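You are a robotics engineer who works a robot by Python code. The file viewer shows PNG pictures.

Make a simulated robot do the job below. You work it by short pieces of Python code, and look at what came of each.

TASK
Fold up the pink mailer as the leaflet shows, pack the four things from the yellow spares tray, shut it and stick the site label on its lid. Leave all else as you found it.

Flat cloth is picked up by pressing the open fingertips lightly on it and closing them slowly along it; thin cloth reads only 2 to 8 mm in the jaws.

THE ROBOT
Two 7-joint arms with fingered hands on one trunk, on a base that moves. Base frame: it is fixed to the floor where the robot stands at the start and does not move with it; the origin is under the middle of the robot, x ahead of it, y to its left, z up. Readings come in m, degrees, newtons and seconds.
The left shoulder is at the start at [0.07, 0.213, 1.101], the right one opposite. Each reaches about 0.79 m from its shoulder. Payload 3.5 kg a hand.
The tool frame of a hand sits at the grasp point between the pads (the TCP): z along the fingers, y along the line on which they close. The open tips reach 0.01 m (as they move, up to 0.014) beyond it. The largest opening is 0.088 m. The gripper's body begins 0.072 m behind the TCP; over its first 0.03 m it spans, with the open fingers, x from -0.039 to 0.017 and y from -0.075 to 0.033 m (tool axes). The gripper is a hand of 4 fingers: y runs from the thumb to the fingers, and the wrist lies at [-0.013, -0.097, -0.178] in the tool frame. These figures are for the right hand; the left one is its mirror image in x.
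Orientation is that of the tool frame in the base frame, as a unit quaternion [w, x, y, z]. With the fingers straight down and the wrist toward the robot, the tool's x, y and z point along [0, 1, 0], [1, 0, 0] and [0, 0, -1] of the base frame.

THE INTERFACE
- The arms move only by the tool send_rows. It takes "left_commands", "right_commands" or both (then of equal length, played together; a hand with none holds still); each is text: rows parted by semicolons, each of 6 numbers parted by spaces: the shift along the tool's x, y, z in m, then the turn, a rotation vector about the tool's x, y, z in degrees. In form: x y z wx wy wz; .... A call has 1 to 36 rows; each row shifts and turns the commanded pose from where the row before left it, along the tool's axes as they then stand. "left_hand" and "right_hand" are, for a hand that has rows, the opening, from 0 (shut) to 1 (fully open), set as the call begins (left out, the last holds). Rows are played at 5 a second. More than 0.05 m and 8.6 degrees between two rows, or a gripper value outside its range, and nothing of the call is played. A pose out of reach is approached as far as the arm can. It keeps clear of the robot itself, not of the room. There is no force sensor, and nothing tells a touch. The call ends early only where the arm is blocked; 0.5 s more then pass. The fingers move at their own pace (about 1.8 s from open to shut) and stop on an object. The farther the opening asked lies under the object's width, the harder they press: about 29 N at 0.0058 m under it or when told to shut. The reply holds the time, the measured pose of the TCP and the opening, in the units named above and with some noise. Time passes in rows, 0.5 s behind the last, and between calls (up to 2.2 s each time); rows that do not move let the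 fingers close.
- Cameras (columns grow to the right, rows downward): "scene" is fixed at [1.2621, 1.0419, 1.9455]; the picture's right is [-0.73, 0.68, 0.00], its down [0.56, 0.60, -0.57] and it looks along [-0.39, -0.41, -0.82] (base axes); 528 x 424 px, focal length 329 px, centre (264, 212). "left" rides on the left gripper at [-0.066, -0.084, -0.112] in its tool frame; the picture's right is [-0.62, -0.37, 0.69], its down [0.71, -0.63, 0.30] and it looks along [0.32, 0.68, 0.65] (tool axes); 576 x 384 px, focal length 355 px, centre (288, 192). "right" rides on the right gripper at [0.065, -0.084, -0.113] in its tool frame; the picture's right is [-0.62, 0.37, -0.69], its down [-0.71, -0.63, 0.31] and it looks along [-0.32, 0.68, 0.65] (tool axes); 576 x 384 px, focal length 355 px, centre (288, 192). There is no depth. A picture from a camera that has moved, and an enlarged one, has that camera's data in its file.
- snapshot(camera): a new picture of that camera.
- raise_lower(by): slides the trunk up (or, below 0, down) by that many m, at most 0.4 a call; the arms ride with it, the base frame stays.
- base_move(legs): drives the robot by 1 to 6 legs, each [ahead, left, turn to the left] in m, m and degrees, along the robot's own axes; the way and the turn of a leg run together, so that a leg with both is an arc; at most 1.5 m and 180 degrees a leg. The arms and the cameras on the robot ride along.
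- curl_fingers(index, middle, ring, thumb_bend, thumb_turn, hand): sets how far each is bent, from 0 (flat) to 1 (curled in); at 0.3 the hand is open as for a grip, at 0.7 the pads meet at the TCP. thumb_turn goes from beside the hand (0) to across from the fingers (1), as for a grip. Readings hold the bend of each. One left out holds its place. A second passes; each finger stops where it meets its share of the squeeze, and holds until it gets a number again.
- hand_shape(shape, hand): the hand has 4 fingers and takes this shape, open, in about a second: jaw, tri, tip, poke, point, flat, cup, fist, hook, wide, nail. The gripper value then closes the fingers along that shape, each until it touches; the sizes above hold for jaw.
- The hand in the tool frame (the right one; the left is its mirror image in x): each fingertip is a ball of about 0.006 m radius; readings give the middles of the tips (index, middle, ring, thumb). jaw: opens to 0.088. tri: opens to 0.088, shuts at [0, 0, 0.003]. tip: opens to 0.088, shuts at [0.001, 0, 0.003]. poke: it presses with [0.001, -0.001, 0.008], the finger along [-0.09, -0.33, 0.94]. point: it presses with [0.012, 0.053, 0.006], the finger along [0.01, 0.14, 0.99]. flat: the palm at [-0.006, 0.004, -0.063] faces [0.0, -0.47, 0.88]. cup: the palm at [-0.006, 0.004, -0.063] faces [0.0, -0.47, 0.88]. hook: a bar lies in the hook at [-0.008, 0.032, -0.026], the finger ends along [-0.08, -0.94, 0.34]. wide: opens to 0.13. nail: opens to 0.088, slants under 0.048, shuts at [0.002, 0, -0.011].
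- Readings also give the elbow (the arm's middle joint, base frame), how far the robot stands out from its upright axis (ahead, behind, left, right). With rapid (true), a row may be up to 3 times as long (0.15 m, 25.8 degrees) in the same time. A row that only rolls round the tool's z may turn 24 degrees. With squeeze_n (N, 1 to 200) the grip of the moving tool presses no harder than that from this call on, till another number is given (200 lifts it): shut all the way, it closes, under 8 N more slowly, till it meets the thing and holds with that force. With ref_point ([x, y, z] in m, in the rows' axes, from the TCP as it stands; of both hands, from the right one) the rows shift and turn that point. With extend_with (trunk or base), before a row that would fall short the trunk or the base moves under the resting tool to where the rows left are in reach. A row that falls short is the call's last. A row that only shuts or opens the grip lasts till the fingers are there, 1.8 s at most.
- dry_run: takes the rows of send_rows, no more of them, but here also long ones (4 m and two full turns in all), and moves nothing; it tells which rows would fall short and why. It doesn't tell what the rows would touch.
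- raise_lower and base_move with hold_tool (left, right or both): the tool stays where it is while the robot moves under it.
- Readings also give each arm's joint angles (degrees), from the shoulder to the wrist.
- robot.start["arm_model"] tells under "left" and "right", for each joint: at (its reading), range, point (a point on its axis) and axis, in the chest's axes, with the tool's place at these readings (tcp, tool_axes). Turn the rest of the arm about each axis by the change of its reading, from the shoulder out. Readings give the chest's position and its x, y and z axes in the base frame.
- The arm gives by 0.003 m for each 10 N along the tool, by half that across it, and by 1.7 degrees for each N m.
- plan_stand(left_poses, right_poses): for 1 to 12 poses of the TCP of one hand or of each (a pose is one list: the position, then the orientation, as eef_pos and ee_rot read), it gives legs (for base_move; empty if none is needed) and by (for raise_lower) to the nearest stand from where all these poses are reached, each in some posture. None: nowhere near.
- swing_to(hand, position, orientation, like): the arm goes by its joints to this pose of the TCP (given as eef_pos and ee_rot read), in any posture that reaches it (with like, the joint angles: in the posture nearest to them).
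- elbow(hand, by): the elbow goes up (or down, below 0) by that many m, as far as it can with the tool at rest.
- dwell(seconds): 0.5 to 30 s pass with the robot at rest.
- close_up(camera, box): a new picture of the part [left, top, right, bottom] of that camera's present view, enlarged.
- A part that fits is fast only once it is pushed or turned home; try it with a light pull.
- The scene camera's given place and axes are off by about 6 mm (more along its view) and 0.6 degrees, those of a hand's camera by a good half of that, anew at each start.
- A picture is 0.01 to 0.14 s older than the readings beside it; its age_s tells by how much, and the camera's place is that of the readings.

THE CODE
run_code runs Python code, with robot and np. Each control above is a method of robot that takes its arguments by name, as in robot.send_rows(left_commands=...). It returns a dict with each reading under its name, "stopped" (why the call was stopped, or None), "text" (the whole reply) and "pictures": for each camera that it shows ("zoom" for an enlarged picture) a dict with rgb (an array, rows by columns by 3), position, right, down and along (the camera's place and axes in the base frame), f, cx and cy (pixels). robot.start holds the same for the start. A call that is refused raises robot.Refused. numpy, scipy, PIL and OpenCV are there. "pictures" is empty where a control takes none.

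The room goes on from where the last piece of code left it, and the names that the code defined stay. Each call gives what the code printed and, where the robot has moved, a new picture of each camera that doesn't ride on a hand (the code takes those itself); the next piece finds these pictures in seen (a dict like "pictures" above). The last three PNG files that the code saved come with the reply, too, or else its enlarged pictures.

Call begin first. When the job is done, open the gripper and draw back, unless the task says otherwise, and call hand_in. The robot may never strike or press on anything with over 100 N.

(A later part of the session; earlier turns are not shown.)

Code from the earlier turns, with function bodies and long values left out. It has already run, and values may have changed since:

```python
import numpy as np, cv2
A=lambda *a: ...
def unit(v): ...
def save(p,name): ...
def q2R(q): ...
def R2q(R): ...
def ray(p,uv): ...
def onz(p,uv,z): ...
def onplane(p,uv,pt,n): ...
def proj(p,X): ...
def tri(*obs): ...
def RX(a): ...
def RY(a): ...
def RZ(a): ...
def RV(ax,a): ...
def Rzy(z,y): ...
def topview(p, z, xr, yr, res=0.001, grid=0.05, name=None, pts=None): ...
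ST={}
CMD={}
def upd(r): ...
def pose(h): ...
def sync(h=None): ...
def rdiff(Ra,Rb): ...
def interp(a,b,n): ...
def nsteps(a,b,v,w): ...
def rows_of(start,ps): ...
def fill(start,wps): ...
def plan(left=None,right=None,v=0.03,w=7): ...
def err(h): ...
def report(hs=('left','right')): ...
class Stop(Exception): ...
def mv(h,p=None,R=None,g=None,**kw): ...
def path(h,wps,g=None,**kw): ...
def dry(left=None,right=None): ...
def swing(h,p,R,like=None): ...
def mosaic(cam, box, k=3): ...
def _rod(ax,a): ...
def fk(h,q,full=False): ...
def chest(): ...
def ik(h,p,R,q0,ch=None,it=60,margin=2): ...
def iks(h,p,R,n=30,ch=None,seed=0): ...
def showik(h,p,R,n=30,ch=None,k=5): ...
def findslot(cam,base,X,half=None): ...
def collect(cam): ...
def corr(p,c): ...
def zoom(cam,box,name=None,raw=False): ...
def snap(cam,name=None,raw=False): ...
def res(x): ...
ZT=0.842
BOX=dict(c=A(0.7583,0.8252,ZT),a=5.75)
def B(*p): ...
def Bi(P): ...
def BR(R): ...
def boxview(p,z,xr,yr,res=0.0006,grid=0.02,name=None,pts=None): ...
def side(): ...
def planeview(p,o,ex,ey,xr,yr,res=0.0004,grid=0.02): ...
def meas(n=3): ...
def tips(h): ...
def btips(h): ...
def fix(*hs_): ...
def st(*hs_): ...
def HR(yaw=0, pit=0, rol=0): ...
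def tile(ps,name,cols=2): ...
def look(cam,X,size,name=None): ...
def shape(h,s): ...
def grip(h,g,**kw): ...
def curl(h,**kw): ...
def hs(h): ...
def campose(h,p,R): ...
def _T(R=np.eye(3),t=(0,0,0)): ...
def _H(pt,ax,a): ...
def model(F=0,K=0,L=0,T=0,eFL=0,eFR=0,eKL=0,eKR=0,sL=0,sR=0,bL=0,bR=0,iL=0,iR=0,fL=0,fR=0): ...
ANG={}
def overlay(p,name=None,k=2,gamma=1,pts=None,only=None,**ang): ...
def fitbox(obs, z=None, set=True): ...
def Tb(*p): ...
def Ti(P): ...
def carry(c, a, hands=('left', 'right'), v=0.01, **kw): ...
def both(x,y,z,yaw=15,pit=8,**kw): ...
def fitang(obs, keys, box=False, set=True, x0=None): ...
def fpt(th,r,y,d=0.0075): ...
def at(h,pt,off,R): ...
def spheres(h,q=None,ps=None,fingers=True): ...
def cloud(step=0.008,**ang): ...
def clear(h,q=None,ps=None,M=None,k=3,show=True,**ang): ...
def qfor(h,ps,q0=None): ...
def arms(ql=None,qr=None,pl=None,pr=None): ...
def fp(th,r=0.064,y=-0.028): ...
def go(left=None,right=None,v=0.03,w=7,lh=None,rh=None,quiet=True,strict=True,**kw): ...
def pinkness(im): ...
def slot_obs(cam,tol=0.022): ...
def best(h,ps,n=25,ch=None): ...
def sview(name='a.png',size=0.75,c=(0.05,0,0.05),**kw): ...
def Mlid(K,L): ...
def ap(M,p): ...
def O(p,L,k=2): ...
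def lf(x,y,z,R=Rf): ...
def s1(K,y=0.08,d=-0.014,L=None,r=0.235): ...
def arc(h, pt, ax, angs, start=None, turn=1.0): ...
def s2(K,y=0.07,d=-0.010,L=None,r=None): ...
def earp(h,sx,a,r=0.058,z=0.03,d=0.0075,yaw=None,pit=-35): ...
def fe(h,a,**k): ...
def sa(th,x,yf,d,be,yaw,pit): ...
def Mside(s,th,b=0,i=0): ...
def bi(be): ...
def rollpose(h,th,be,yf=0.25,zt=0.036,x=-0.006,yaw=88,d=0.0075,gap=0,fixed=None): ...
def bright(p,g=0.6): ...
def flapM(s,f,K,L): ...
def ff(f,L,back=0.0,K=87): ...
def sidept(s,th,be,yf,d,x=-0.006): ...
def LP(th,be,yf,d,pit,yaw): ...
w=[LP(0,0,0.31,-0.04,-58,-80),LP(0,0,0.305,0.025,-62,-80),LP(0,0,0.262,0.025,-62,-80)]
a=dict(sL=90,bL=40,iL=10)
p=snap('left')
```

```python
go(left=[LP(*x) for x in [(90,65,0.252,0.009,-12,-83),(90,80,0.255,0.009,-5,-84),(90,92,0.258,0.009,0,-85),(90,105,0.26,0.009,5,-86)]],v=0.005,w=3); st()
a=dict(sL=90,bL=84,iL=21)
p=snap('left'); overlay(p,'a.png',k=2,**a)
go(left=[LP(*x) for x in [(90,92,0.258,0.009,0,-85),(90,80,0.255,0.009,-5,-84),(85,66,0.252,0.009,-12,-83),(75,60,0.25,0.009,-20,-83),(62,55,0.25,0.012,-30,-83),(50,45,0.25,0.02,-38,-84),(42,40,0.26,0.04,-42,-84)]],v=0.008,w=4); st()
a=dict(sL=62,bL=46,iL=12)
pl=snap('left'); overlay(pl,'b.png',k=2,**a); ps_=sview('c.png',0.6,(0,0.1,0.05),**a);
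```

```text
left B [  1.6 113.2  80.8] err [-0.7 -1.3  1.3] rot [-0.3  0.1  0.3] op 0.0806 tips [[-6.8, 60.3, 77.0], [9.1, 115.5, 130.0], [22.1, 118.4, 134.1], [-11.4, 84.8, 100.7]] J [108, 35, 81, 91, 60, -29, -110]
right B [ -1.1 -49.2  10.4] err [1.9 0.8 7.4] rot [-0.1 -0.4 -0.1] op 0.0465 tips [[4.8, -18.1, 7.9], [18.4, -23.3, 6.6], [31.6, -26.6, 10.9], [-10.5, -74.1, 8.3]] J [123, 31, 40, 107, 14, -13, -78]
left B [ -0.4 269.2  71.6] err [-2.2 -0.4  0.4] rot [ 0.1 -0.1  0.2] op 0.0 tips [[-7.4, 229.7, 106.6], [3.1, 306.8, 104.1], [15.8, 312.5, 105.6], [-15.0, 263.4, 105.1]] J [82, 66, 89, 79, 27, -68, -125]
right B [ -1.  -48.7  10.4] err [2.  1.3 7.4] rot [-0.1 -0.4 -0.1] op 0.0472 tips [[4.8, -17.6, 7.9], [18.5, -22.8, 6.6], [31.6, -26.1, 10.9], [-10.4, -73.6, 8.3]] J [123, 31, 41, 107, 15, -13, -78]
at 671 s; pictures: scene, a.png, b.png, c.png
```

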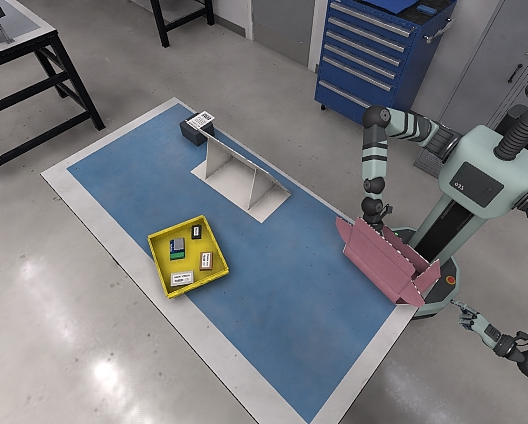

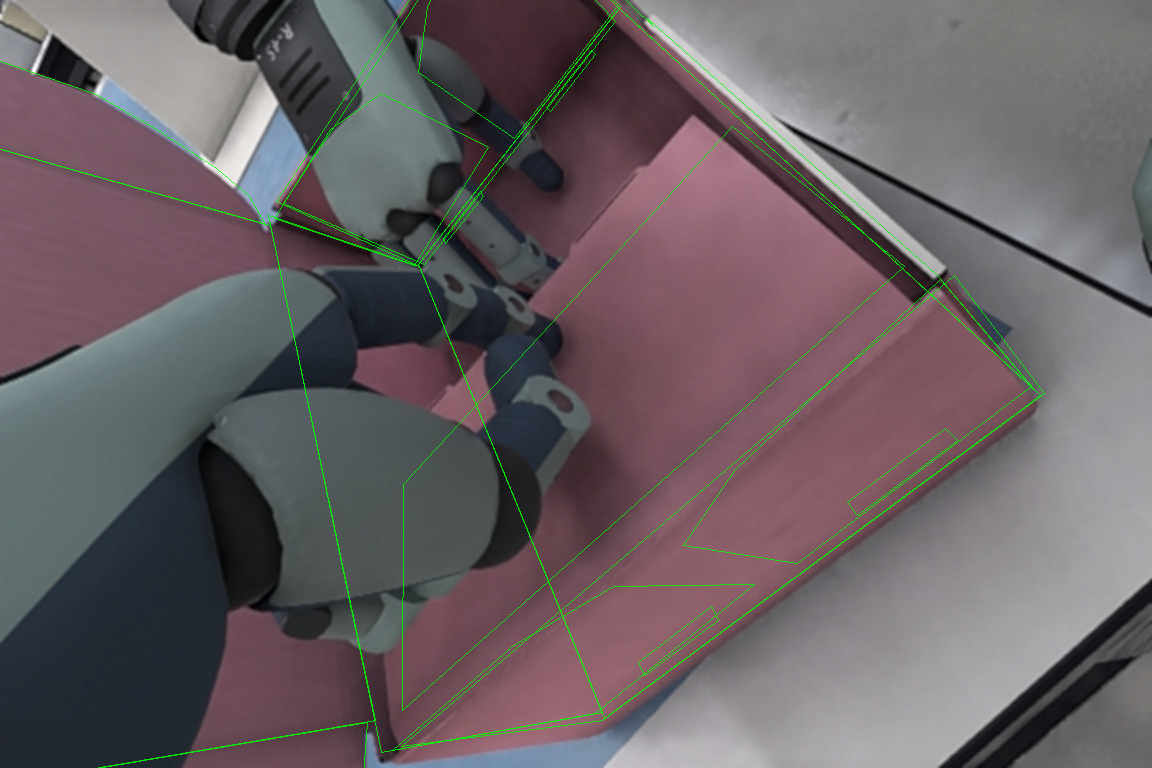

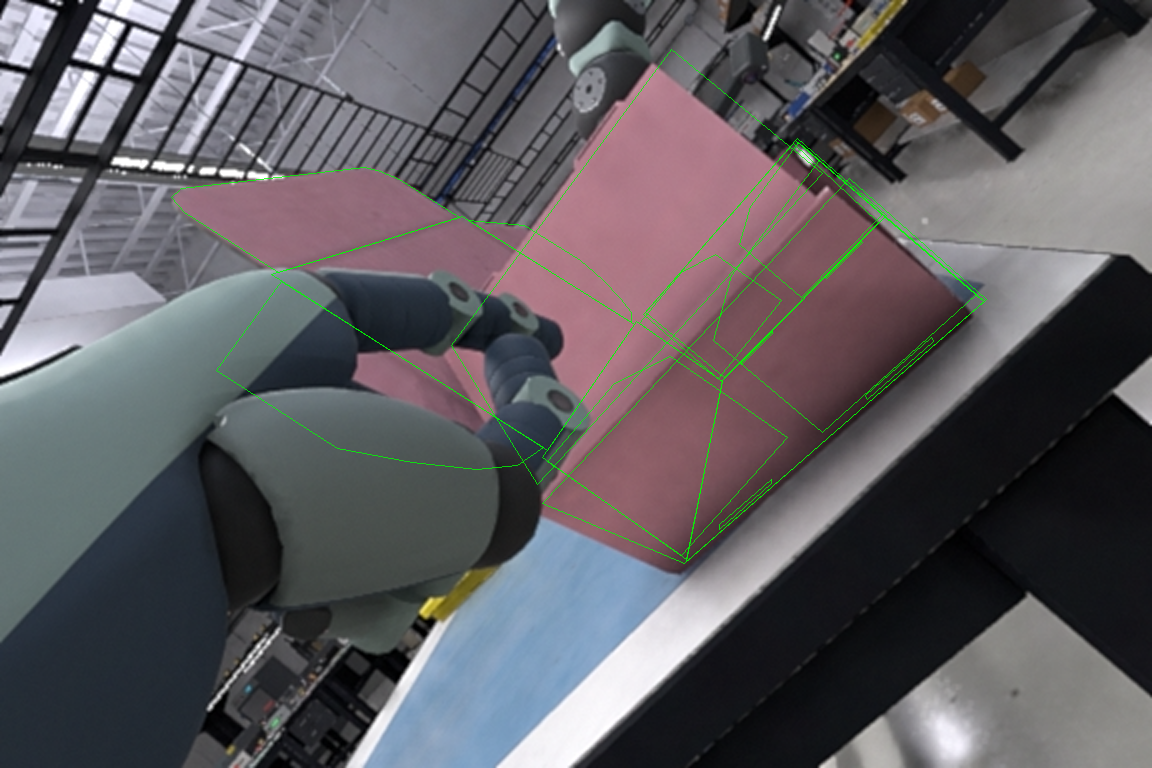

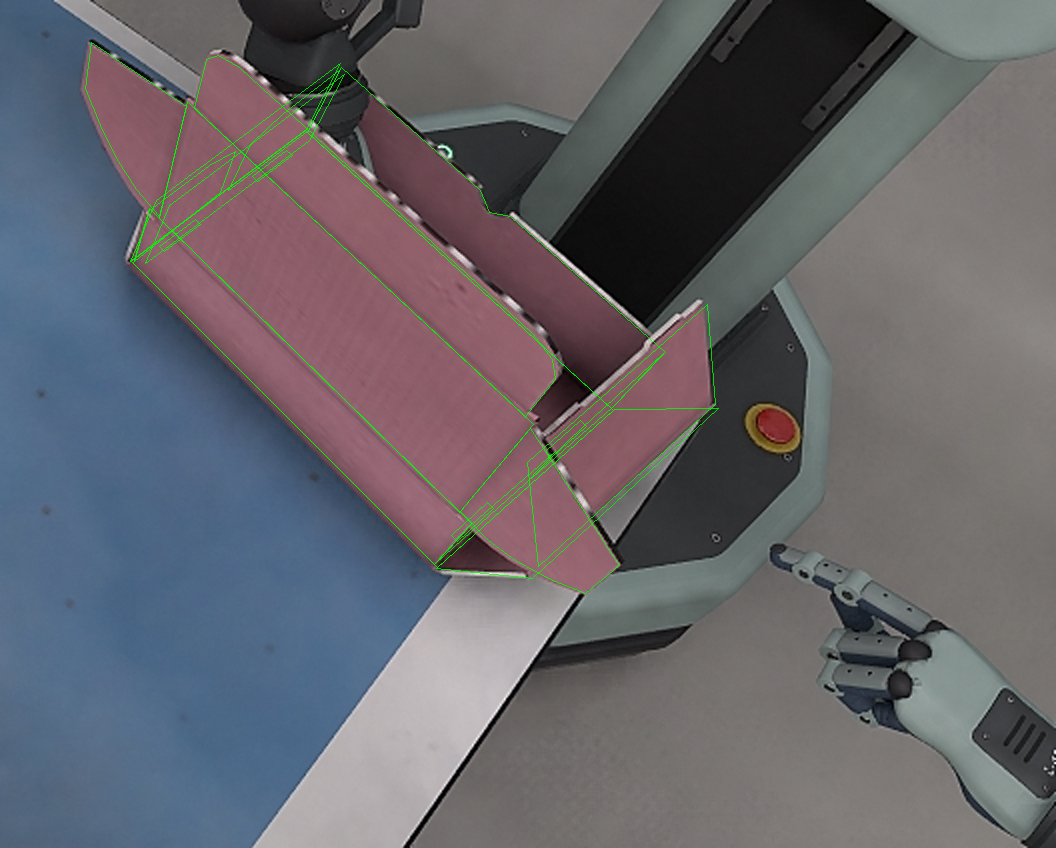

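```python
shape('left','jaw')
fx=(0.058,-0.052)
_,g0,_=rollpose('left',90,90)
W0=[rollpose('left',58,50,d=0.025,fixed=fx)[0],rollpose('left',62,58,fixed=fx)[0],rollpose('left',75,68,fixed=fx)[0],rollpose('left',88,78,fixed=fx)[0]]
W1=[rollpose('left',90,b) for b in(90,100,110,120,130,140,150,160,168,176)]
q=ST['left_joint angles']
for ps in W0+[x[0] for x in W1]:
    q=qfor('left',ps,q); print(np.round(Bi(ps[0])*1000),np.round(q),end=' '); clear('left',q,ps,sL=90,bL=90,iL=90); 
arms(q,None,ps,None); print(g0,[round(x[1],2) for x in W1])
dry(left=W0+[x[0] for x in W1]);
```

```text
[ -6. 204.  98.] [  82.   63.   94.   87.   28.  -61. -119.] left [('palm', 'fL', 93), ('palm', 'sL', 125), ('palm', 'eKL', 129)]
[ -6. 172.  93.] [  80.   60.   96.   90.   25.  -56. -117.] left [('palm', 'fL', 81), ('palm', 'sL', 98), ('thenar', 'sL', 102)]
[ -6. 139.  89.] [  78.   58.   97.   93.   24.  -51. -115.] left [('thenar', 'sL', 69), ('palm', 'sL', 74), ('thenar', 'eFL', 75)]
[ -6. 109.  76.] [  76.   54.   97.   94.   22.  -46. -115.] left [('thenar', 'sL', 37), ('thenar', 'iL', 43), ('thenar', 'eFL', 44)]
[ -6. 103.  64.] [  75.   53.   96.   94.   21.  -46. -116.] left [('thenar', 'sL', 27), ('palm', 'sL', 32), ('thenar', 'eFL', 33)]
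[ -6. 102.  60.] [  79.   53.   94.   94.   26.  -43. -116.] left [('thenar', 'sL', 25), ('palm', 'sL', 29), ('thenar', 'eFL', 31)]
[ -6. 102.  55.] [  83.   51.   92.   95.   31.  -40. -117.] left [('thenar', 'sL', 22), ('palm', 'sL', 26), ('thenar', 'iL', 29)]
[ -6. 103.  52.] [  86.   50.   90.   95.   35.  -37. -117.] left [('thenar', 'sL', 20), ('palm', 'sL', 23), ('thenar', 'iL', 27)]
[ -6. 105.  48.] [  89.   49.   89.   95.   39.  -35. -117.] left [('thenar', 'sL', 19), ('palm', 'sL', 21), ('palm', 'iL', 24)]
[ -6. 107.  45.] [  92.   47.   87.   95.   42.  -33. -116.] left [('thenar', 'sL', 17), ('palm', 'sL', 19), ('palm', 'iL', 22)]
[ -6. 109.  43.] [  95.   45.   85.   95.   46.  -31. -116.] left [('thenar', 'sL', 16), ('palm', 'sL', 18), ('palm', 'iL', 20)]
[ -6. 112.  40.] [  97.   43.   84.   95.   49.  -29. -116.] left [('thenar', 'sL', 16), ('palm', 'sL', 17), ('palm', 'iL', 18)]
[ -6. 115.  39.] [  99.   41.   83.   94.   52.  -28. -115.] left [('thenar', 'sL', 16), ('palm', 'sL', 16), ('palm', 'iL', 17)]
[ -6. 118.  38.] [ 101.   39.   82.   94.   54.  -28. -115.] left [('palm', 'sL', 15), ('thenar', 'sL', 16), ('palm', 'iL', 16)]
arms 102 ('palm', 'palm')
0.7594264310614627 [0.76, 0.71, 0.65, 0.59, 0.52, 0.45, 0.38, 0.3, 0.24, 0.17]
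every row is in reach
left fingertips at the last pose, as now bent (base frame): [[0.585, 1.014, 0.878], [0.599, 1.011, 0.878], [0.613, 1.01, 0.881], [0.595, 1.112, 0.879]]
at 673 s; pictures: scene
```

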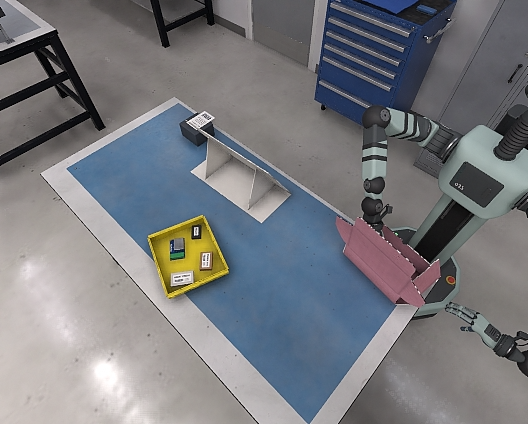

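```python
go(left=W0[:1],lh=g0,v=0.012,w=4); fix('left')
go(left=W0[1:],v=0.006,w=3); st('left')
for ps,g,pit in W1[:5]:
    go(left=[ps],lh=g,v=0.004,w=3)
st()
a=dict(sL=90,bL=90,iL=40)
overlay(snap('left'),'a.png',k=2,**a); overlay(snap('right'),'b.png',k=2,**a);
```

```text
left B [ -6.8 108.5  76.9] err [-0.7 -0.7  1.3] rot [-0.  -0.2 -0.2] op 0.0658 tips [[-10.8, 76.9, 100.6], [3.2, 77.2, 99.6], [17.1, 79.0, 103.1], [-7.7, 137.2, 48.9]] J [76, 55, 96, 95, 21, -46, -115]
left B [ -6.9 104.6  49.1] err [-0.9 -0.   0.7] rot [-0.  -0.1 -0. ] op 0.0431 tips [[-11.6, 77.8, 57.0], [3.0, 77.1, 56.8], [16.8, 79.3, 59.6], [-8.1, 129.5, 37.9]] J [90, 49, 87, 96, 37, -35, -116]
right B [ -1.1 -48.9  10.4] err [1.9 1.1 7.4] rot [-0.1 -0.4 -0.1] op 0.0473 tips [[4.8, -17.8, 7.9], [18.4, -23.0, 6.6], [31.6, -26.3, 10.9], [-10.5, -73.8, 8.3]] J [123, 31, 41, 107, 15, -13, -78]
at 685 s; pictures: scene, a.png, b.png
```

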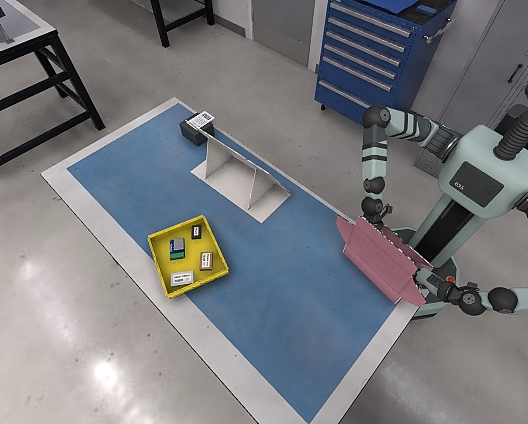

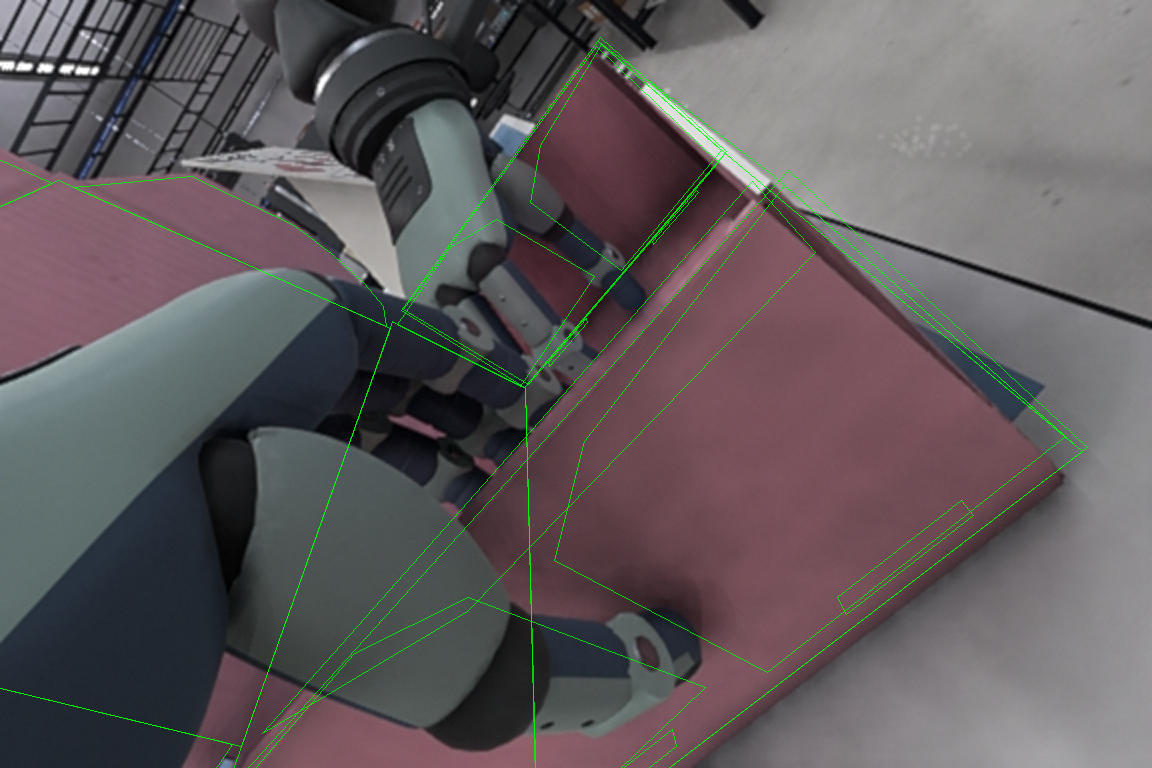

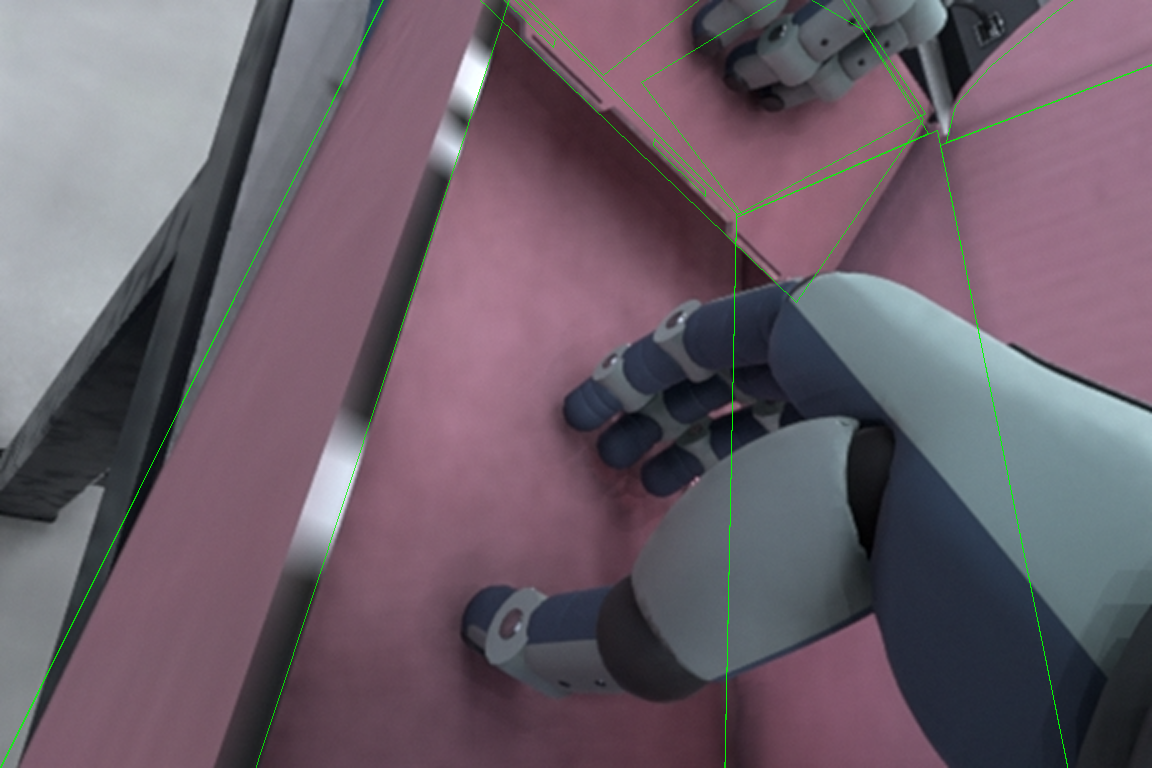

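```python
for ps,g,pit in W1[5:]:
    go(left=[ps],lh=g,v=0.004,w=3); print(round(g,2),ST['left_opening'],btips('left')[[0,3]].tolist())
st()
snap('left','a.png'); z=look('right',B(0,0.112,0.02),0.2); overlay(z,'b.png',k=2,sL=90,bL=90,iL=90,only=['slotL0','slotL1']);
```

```text
0.45 0.0371 [[-10.5, 81.4, 49.7], [-6.9, 127.5, 37.2]]
0.38 0.0321 [[-12.7, 85.6, 44.6], [-8.7, 127.9, 38.2]]
0.3 0.0227 [[-12.7, 96.9, 39.4], [-8.2, 127.9, 35.9]]
0.24 0.0211 [[-12.8, 97.4, 37.9], [-8.2, 128.3, 36.7]]
0.17 0.0162 [[-12.8, 100.6, 38.0], [-8.4, 127.1, 38.9]]
left B [ -7.8 113.6  41.1] err [-1.8 -3.9  3. ] rot [-0.5 -0.2 -0.2] op 0.0162 tips [[-12.8, 100.6, 38.0], [1.8, 99.2, 39.1], [15.2, 100.4, 41.5], [-8.4, 127.1, 38.9]] J [102, 40, 81, 95, 53, -28, -114]
right B [ -1.2 -49.5  10.9] err [1.8 0.5 7.9] rot [-0.1 -0.4 -0.1] op 0.0469 tips [[4.6, -18.5, 8.4], [18.9, -22.8, 7.9], [31.4, -26.9, 11.4], [-10.7, -74.4, 8.8]] J [123, 31, 41, 107, 15, -13, -78]
at 690 s; pictures: scene, a.png, b.png
```

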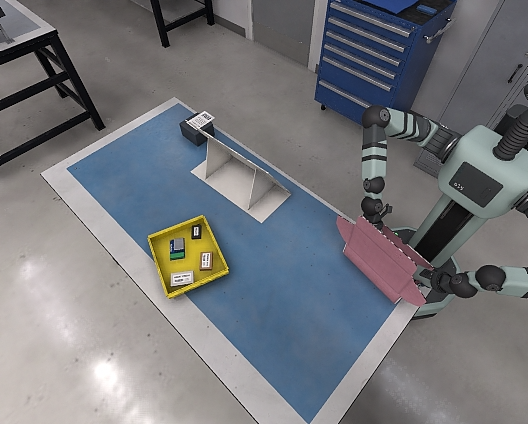

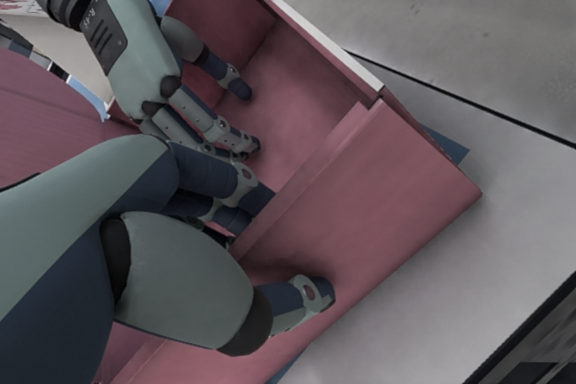

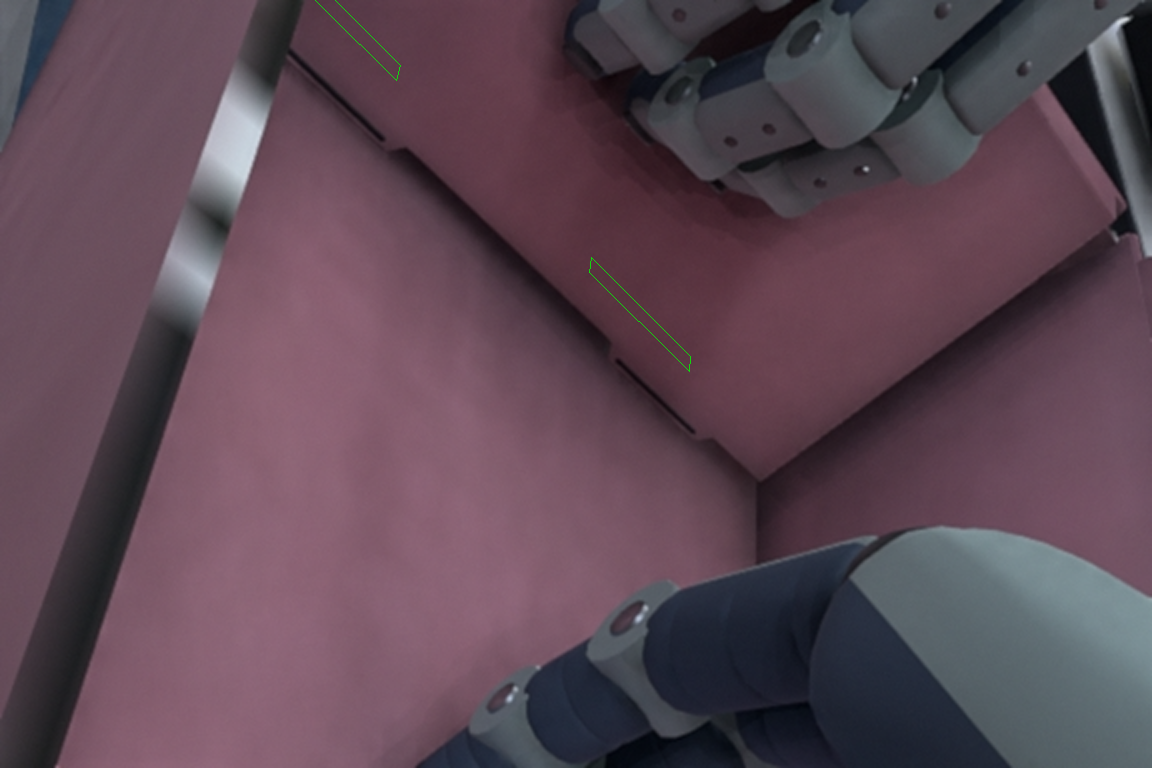

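```python
ps,g,pit=rollpose('left',90,180,zt=0.035)
go(left=[ps],lh=0,v=0.004,w=3,squeeze_n=30); grip('left',0); print(ST['left_opening']); st('left')
p0=CMD['left'][0].copy()
for dz,dy in[(0.003,0),(0.006,0.001),(0.009,0.002),(0.011,0.002)]:
    go(left=[(p0+RZ(BOX['a'])@A(0,dy,dz),None),None],v=0.002); print(dz,ST['left_opening'],btips('left')[[0,3]].tolist(),np.round(err('left')[0]*1000,1))
    if ST['left_opening']<0.0085: break
st()
snap('left','a.png'); z=look('right',B(0,0.112,0.02),0.2); overlay(z,'b.png',k=2,sL=90,bL=90,iL=90,only=['slotL0','slotL1']);
```

```text
0.0143
left B [ -6.5 113.4  40.5] err [-0.5 -5.6  3.3] rot [-0.7 -0.4 -0.2] op 0.0143 tips [[-13.6, 99.9, 37.1], [3.5, 98.4, 38.3], [15.6, 98.8, 40.3], [-7.7, 126.6, 37.7]] J [101, 40, 81, 95, 52, -28, -114]
0.003 0.0139 [[-13.4, 100.4, 38.4], [-8.3, 127.0, 39.1]] [-1.3 -4.8  0.7]
0.006 0.0138 [[-13.1, 101.5, 40.1], [-8.5, 128.9, 40.9]] [-1.5 -3.9 -0.5]
0.009 0.0127 [[-13.7, 103.3, 40.2], [-9.1, 128.9, 41.1]] [-2.3 -4.3 -3.1]
0.011 0.0129 [[-14.4, 104.2, 41.9], [-9.2, 126.7, 42.6]] [-2.6 -4.4 -3.4]
left B [ -8.1 116.4  44.8] err [-2.1 -4.7 -3.4] rot [-0.3 -0.  -0.5] op 0.0129 tips [[-14.4, 104.2, 41.9], [2.8, 103.6, 42.6], [15.3, 102.7, 46.6], [-9.2, 126.7, 42.6]] J [102, 40, 81, 95, 53, -28, -114]
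right B [  0.3 -48.5  11.1] err [3.3 1.5 8.1] rot [ 0.4 -0.4  0. ] op 0.0469 tips [[6.1, -17.4, 8.9], [20.3, -21.7, 8.3], [32.9, -25.8, 11.8], [-9.1, -73.4, 8.8]] J [123, 31, 41, 107, 14, -13, -78]
at 696 s; pictures: scene, a.png, b.png
```

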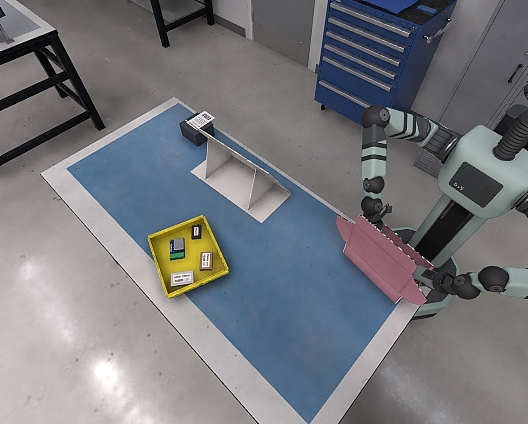

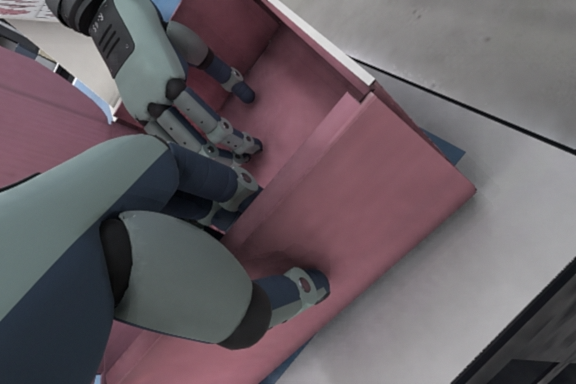

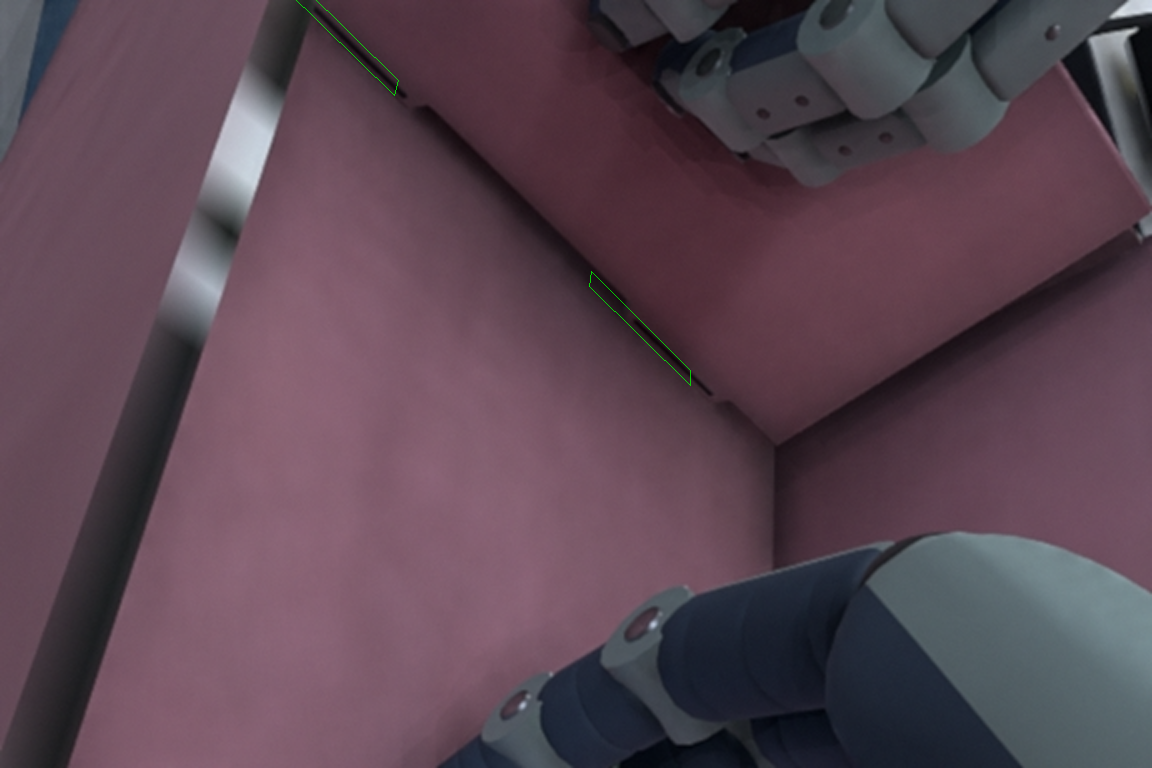

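```python
a=dict(sL=90,bL=90,iL=90)
overlay(snap('left'),'a.png',k=2,**a); z=look('right',B(0.04,0.112,0.01),0.1,'b.png'); sview('c.png',0.35,(0,0.1,0.05),**a); print(ST['left_bend'])
```

```text
[0.65, 0.65, 0.64, 0.64, 1.0]
at 698 s; pictures: a.png, b.png, c.png
```

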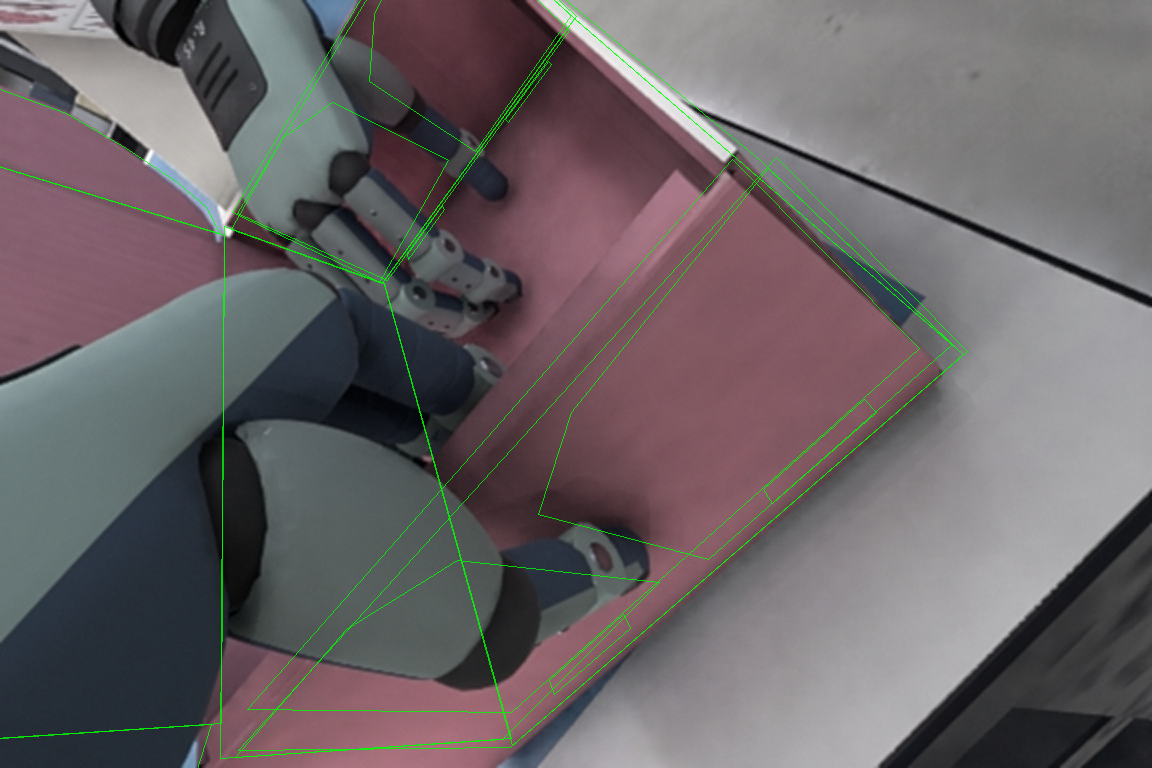

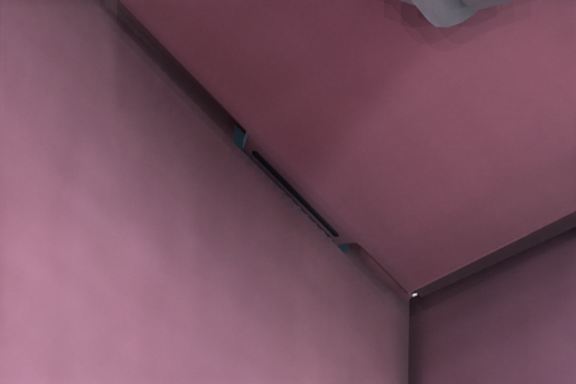

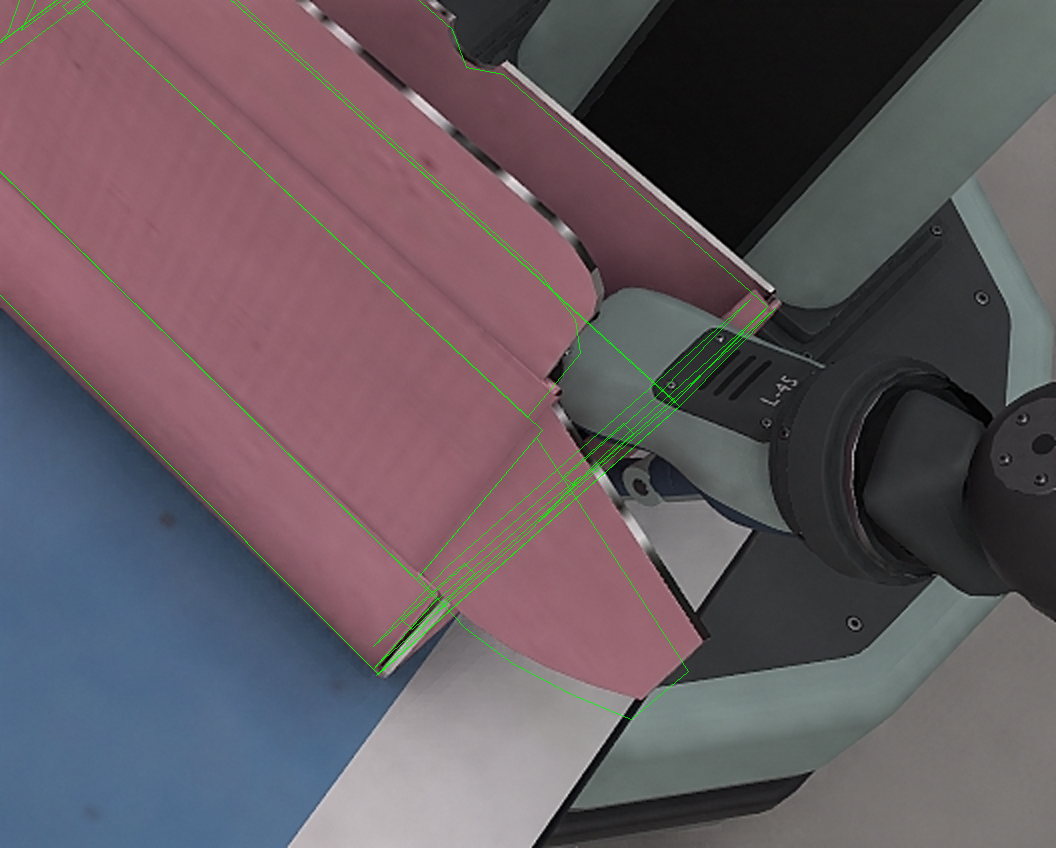

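```python
meas(2); st(); z1=look('right',B(0.04,0.112,0.01),0.1); z2=look('right',B(-0.04,0.112,0.01),0.1); tile([z1,z2],'a.png')
```

```text
left B [ -6.8 118.5  45.9] err [-0.8 -2.5 -2.3] rot [ 0.  -0.2 -0.1] op 0.0084 tips [[-10.4, 110.2, 43.4], [2.4, 109.6, 45.5], [15.4, 109.3, 48.0], [-6.5, 127.1, 44.5]] J [102, 41, 81, 95, 53, -28, -114]
right B [  0.4 -47.6  12.6] err [3.4 2.4 9.6] rot [ 0.5 -0.6 -0.1] op 0.0466 tips [[6.2, -16.5, 10.4], [19.3, -21.4, 10.2], [33.0, -24.9, 13.4], [-9.3, -74.1, 9.9]] J [123, 32, 41, 107, 14, -13, -78]
at 699 s; pictures: scene, a.png
```

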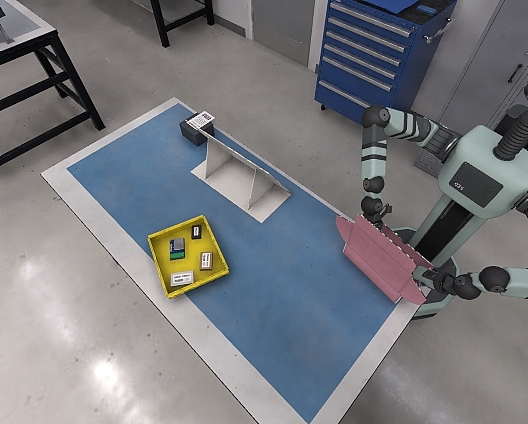

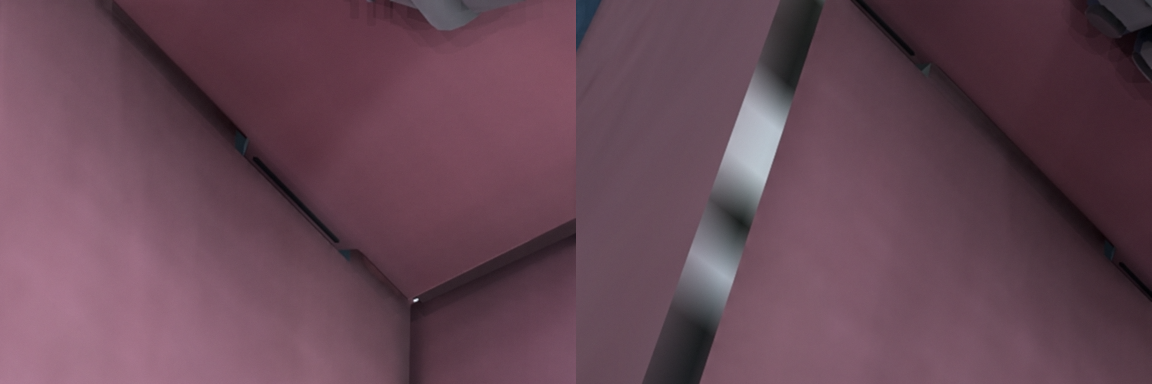

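```python
p1=CMD['left'][0].copy()
go(left=[(p1+RZ(BOX['a'])@A(0,-0.001,-0.011),None),None,None],v=0.002); st('left')
z1=look('right',B(0.04,0.112,0.01),0.1)
go(left=[(p1+RZ(BOX['a'])@A(0,-0.002,-0.008),None)],v=0.002)
grip('left',0.18); grip('left',0.3); st('left')
z2=look('right',B(0.04,0.112,0.01),0.1); z3=look('right',B(-0.04,0.112,0.01),0.1)
go(left=[(CMD['left'][0]+A(0,0,0.075),None)],v=0.01,squeeze_n=200)
z4=look('right',B(0.0,0.112,0.03),0.2)
tile([z1,z2,z3,z4],'a.png'); snap('left','b.png')
```

```text
left B [ -6.1 119.5  40.9] err [-0.1 -0.6  3.7] rot [-0.3 -0.4 -0.1] op 0.007 tips [[-10.7, 112.7, 39.2], [2.8, 111.4, 39.2], [17.3, 111.3, 42.2], [-6.1, 126.9, 38.3]] J [102, 41, 80, 95, 52, -28, -114]
left B [ -6.  119.5  41.1] err [-0.   0.5  0.9] rot [-0.2 -0.3  0.1] op 0.0277 tips [[-10.0, 100.8, 38.8], [3.8, 101.2, 38.3], [16.8, 100.7, 42.0], [-6.7, 138.7, 39.0]] J [102, 40, 80, 95, 52, -28, -114]
at 706 s; pictures: scene, a.png, b.png
```

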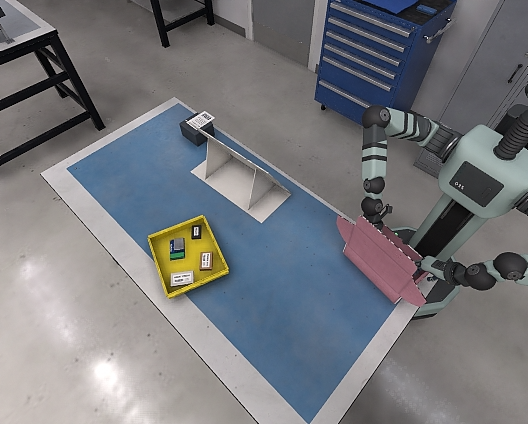

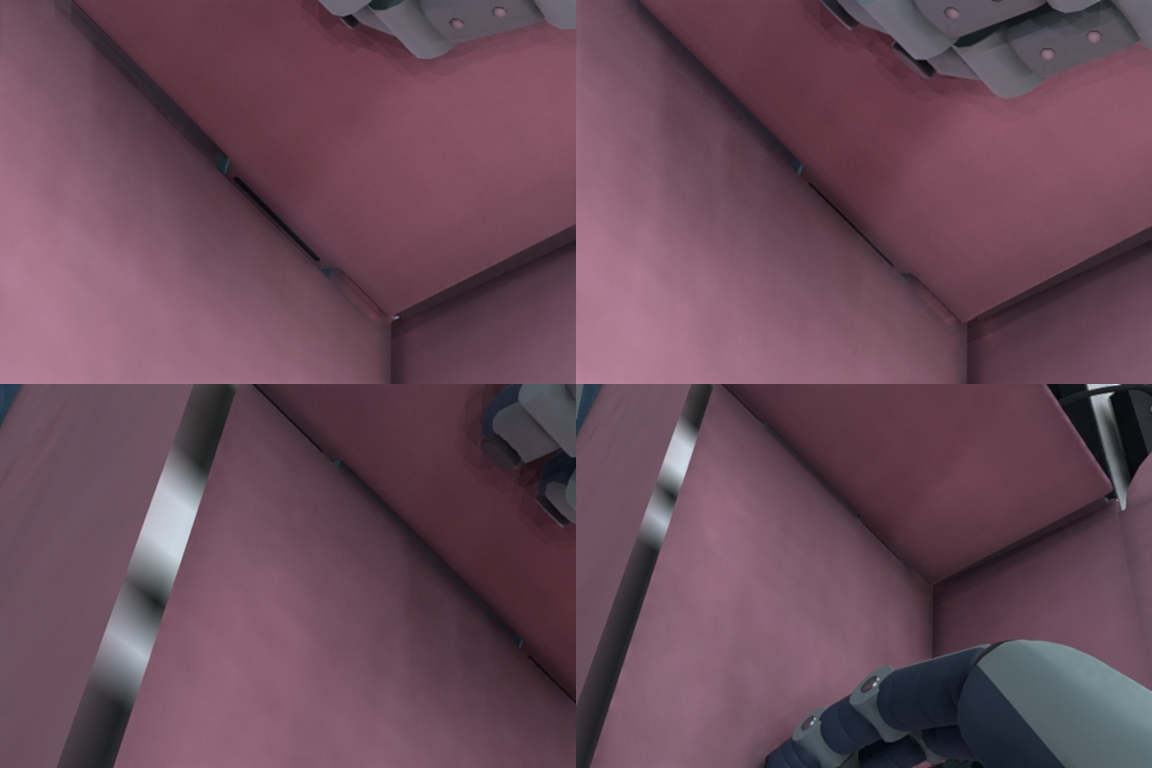

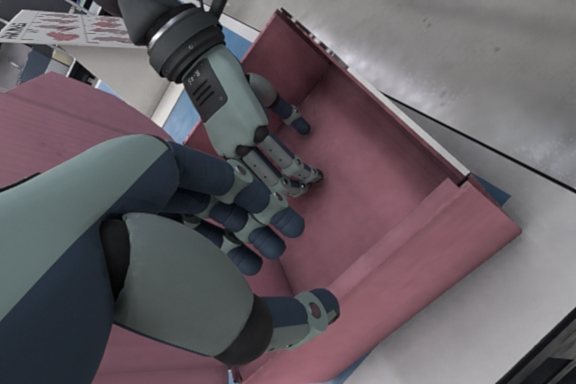

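```python
ANG.update(sL=90,bL=90,iL=90)
def wallpose(h,z=0.05,x=-0.01):
    s=1 if h=='left' else -1
    return (B(x,s*0.1195,z),HR(-s*90,0))
go(right=[(B(-0.003,-0.05,0.02),HR(70)),(B(-0.01,-0.05,0.11),HR(75))],v=0.015)
go(right=[wallpose('right',0.11)],left=[wallpose('left',0.11)],rh=0.35,lh=0.35,v=0.015,w=5); fix('left','right')
for h in('left','right'):
    ps=wallpose(h); clear(h,qfor(h,ps),ps)
print([Ti(onz(seen['scene'],uv,ZT)) for uv in[(40,173),(177,96),(423,303),(293,423)]])
overlay(snap('left'),'a.png'); overlay(snap('right'),'b.png'); sview('c.png',0.6);
```

```text
left [('thenar', 'sL', 25), ('palm', 'sL', 27), ('palm', 'iL', 28)]
right [('thenar', 'sR', 25), ('palm', 'sR', 27), ('palm', 'iR', 28)]
[array([ 0.7405, -1.5046,  0.    ]), array([-0.0169, -1.495 ,  0.    ]), array([0.1184, 0.0172, 0.    ]), array([ 0.6863, -0.0833,  0.    ])]
at 713 s; pictures: scene, a.png, b.png, c.png
```

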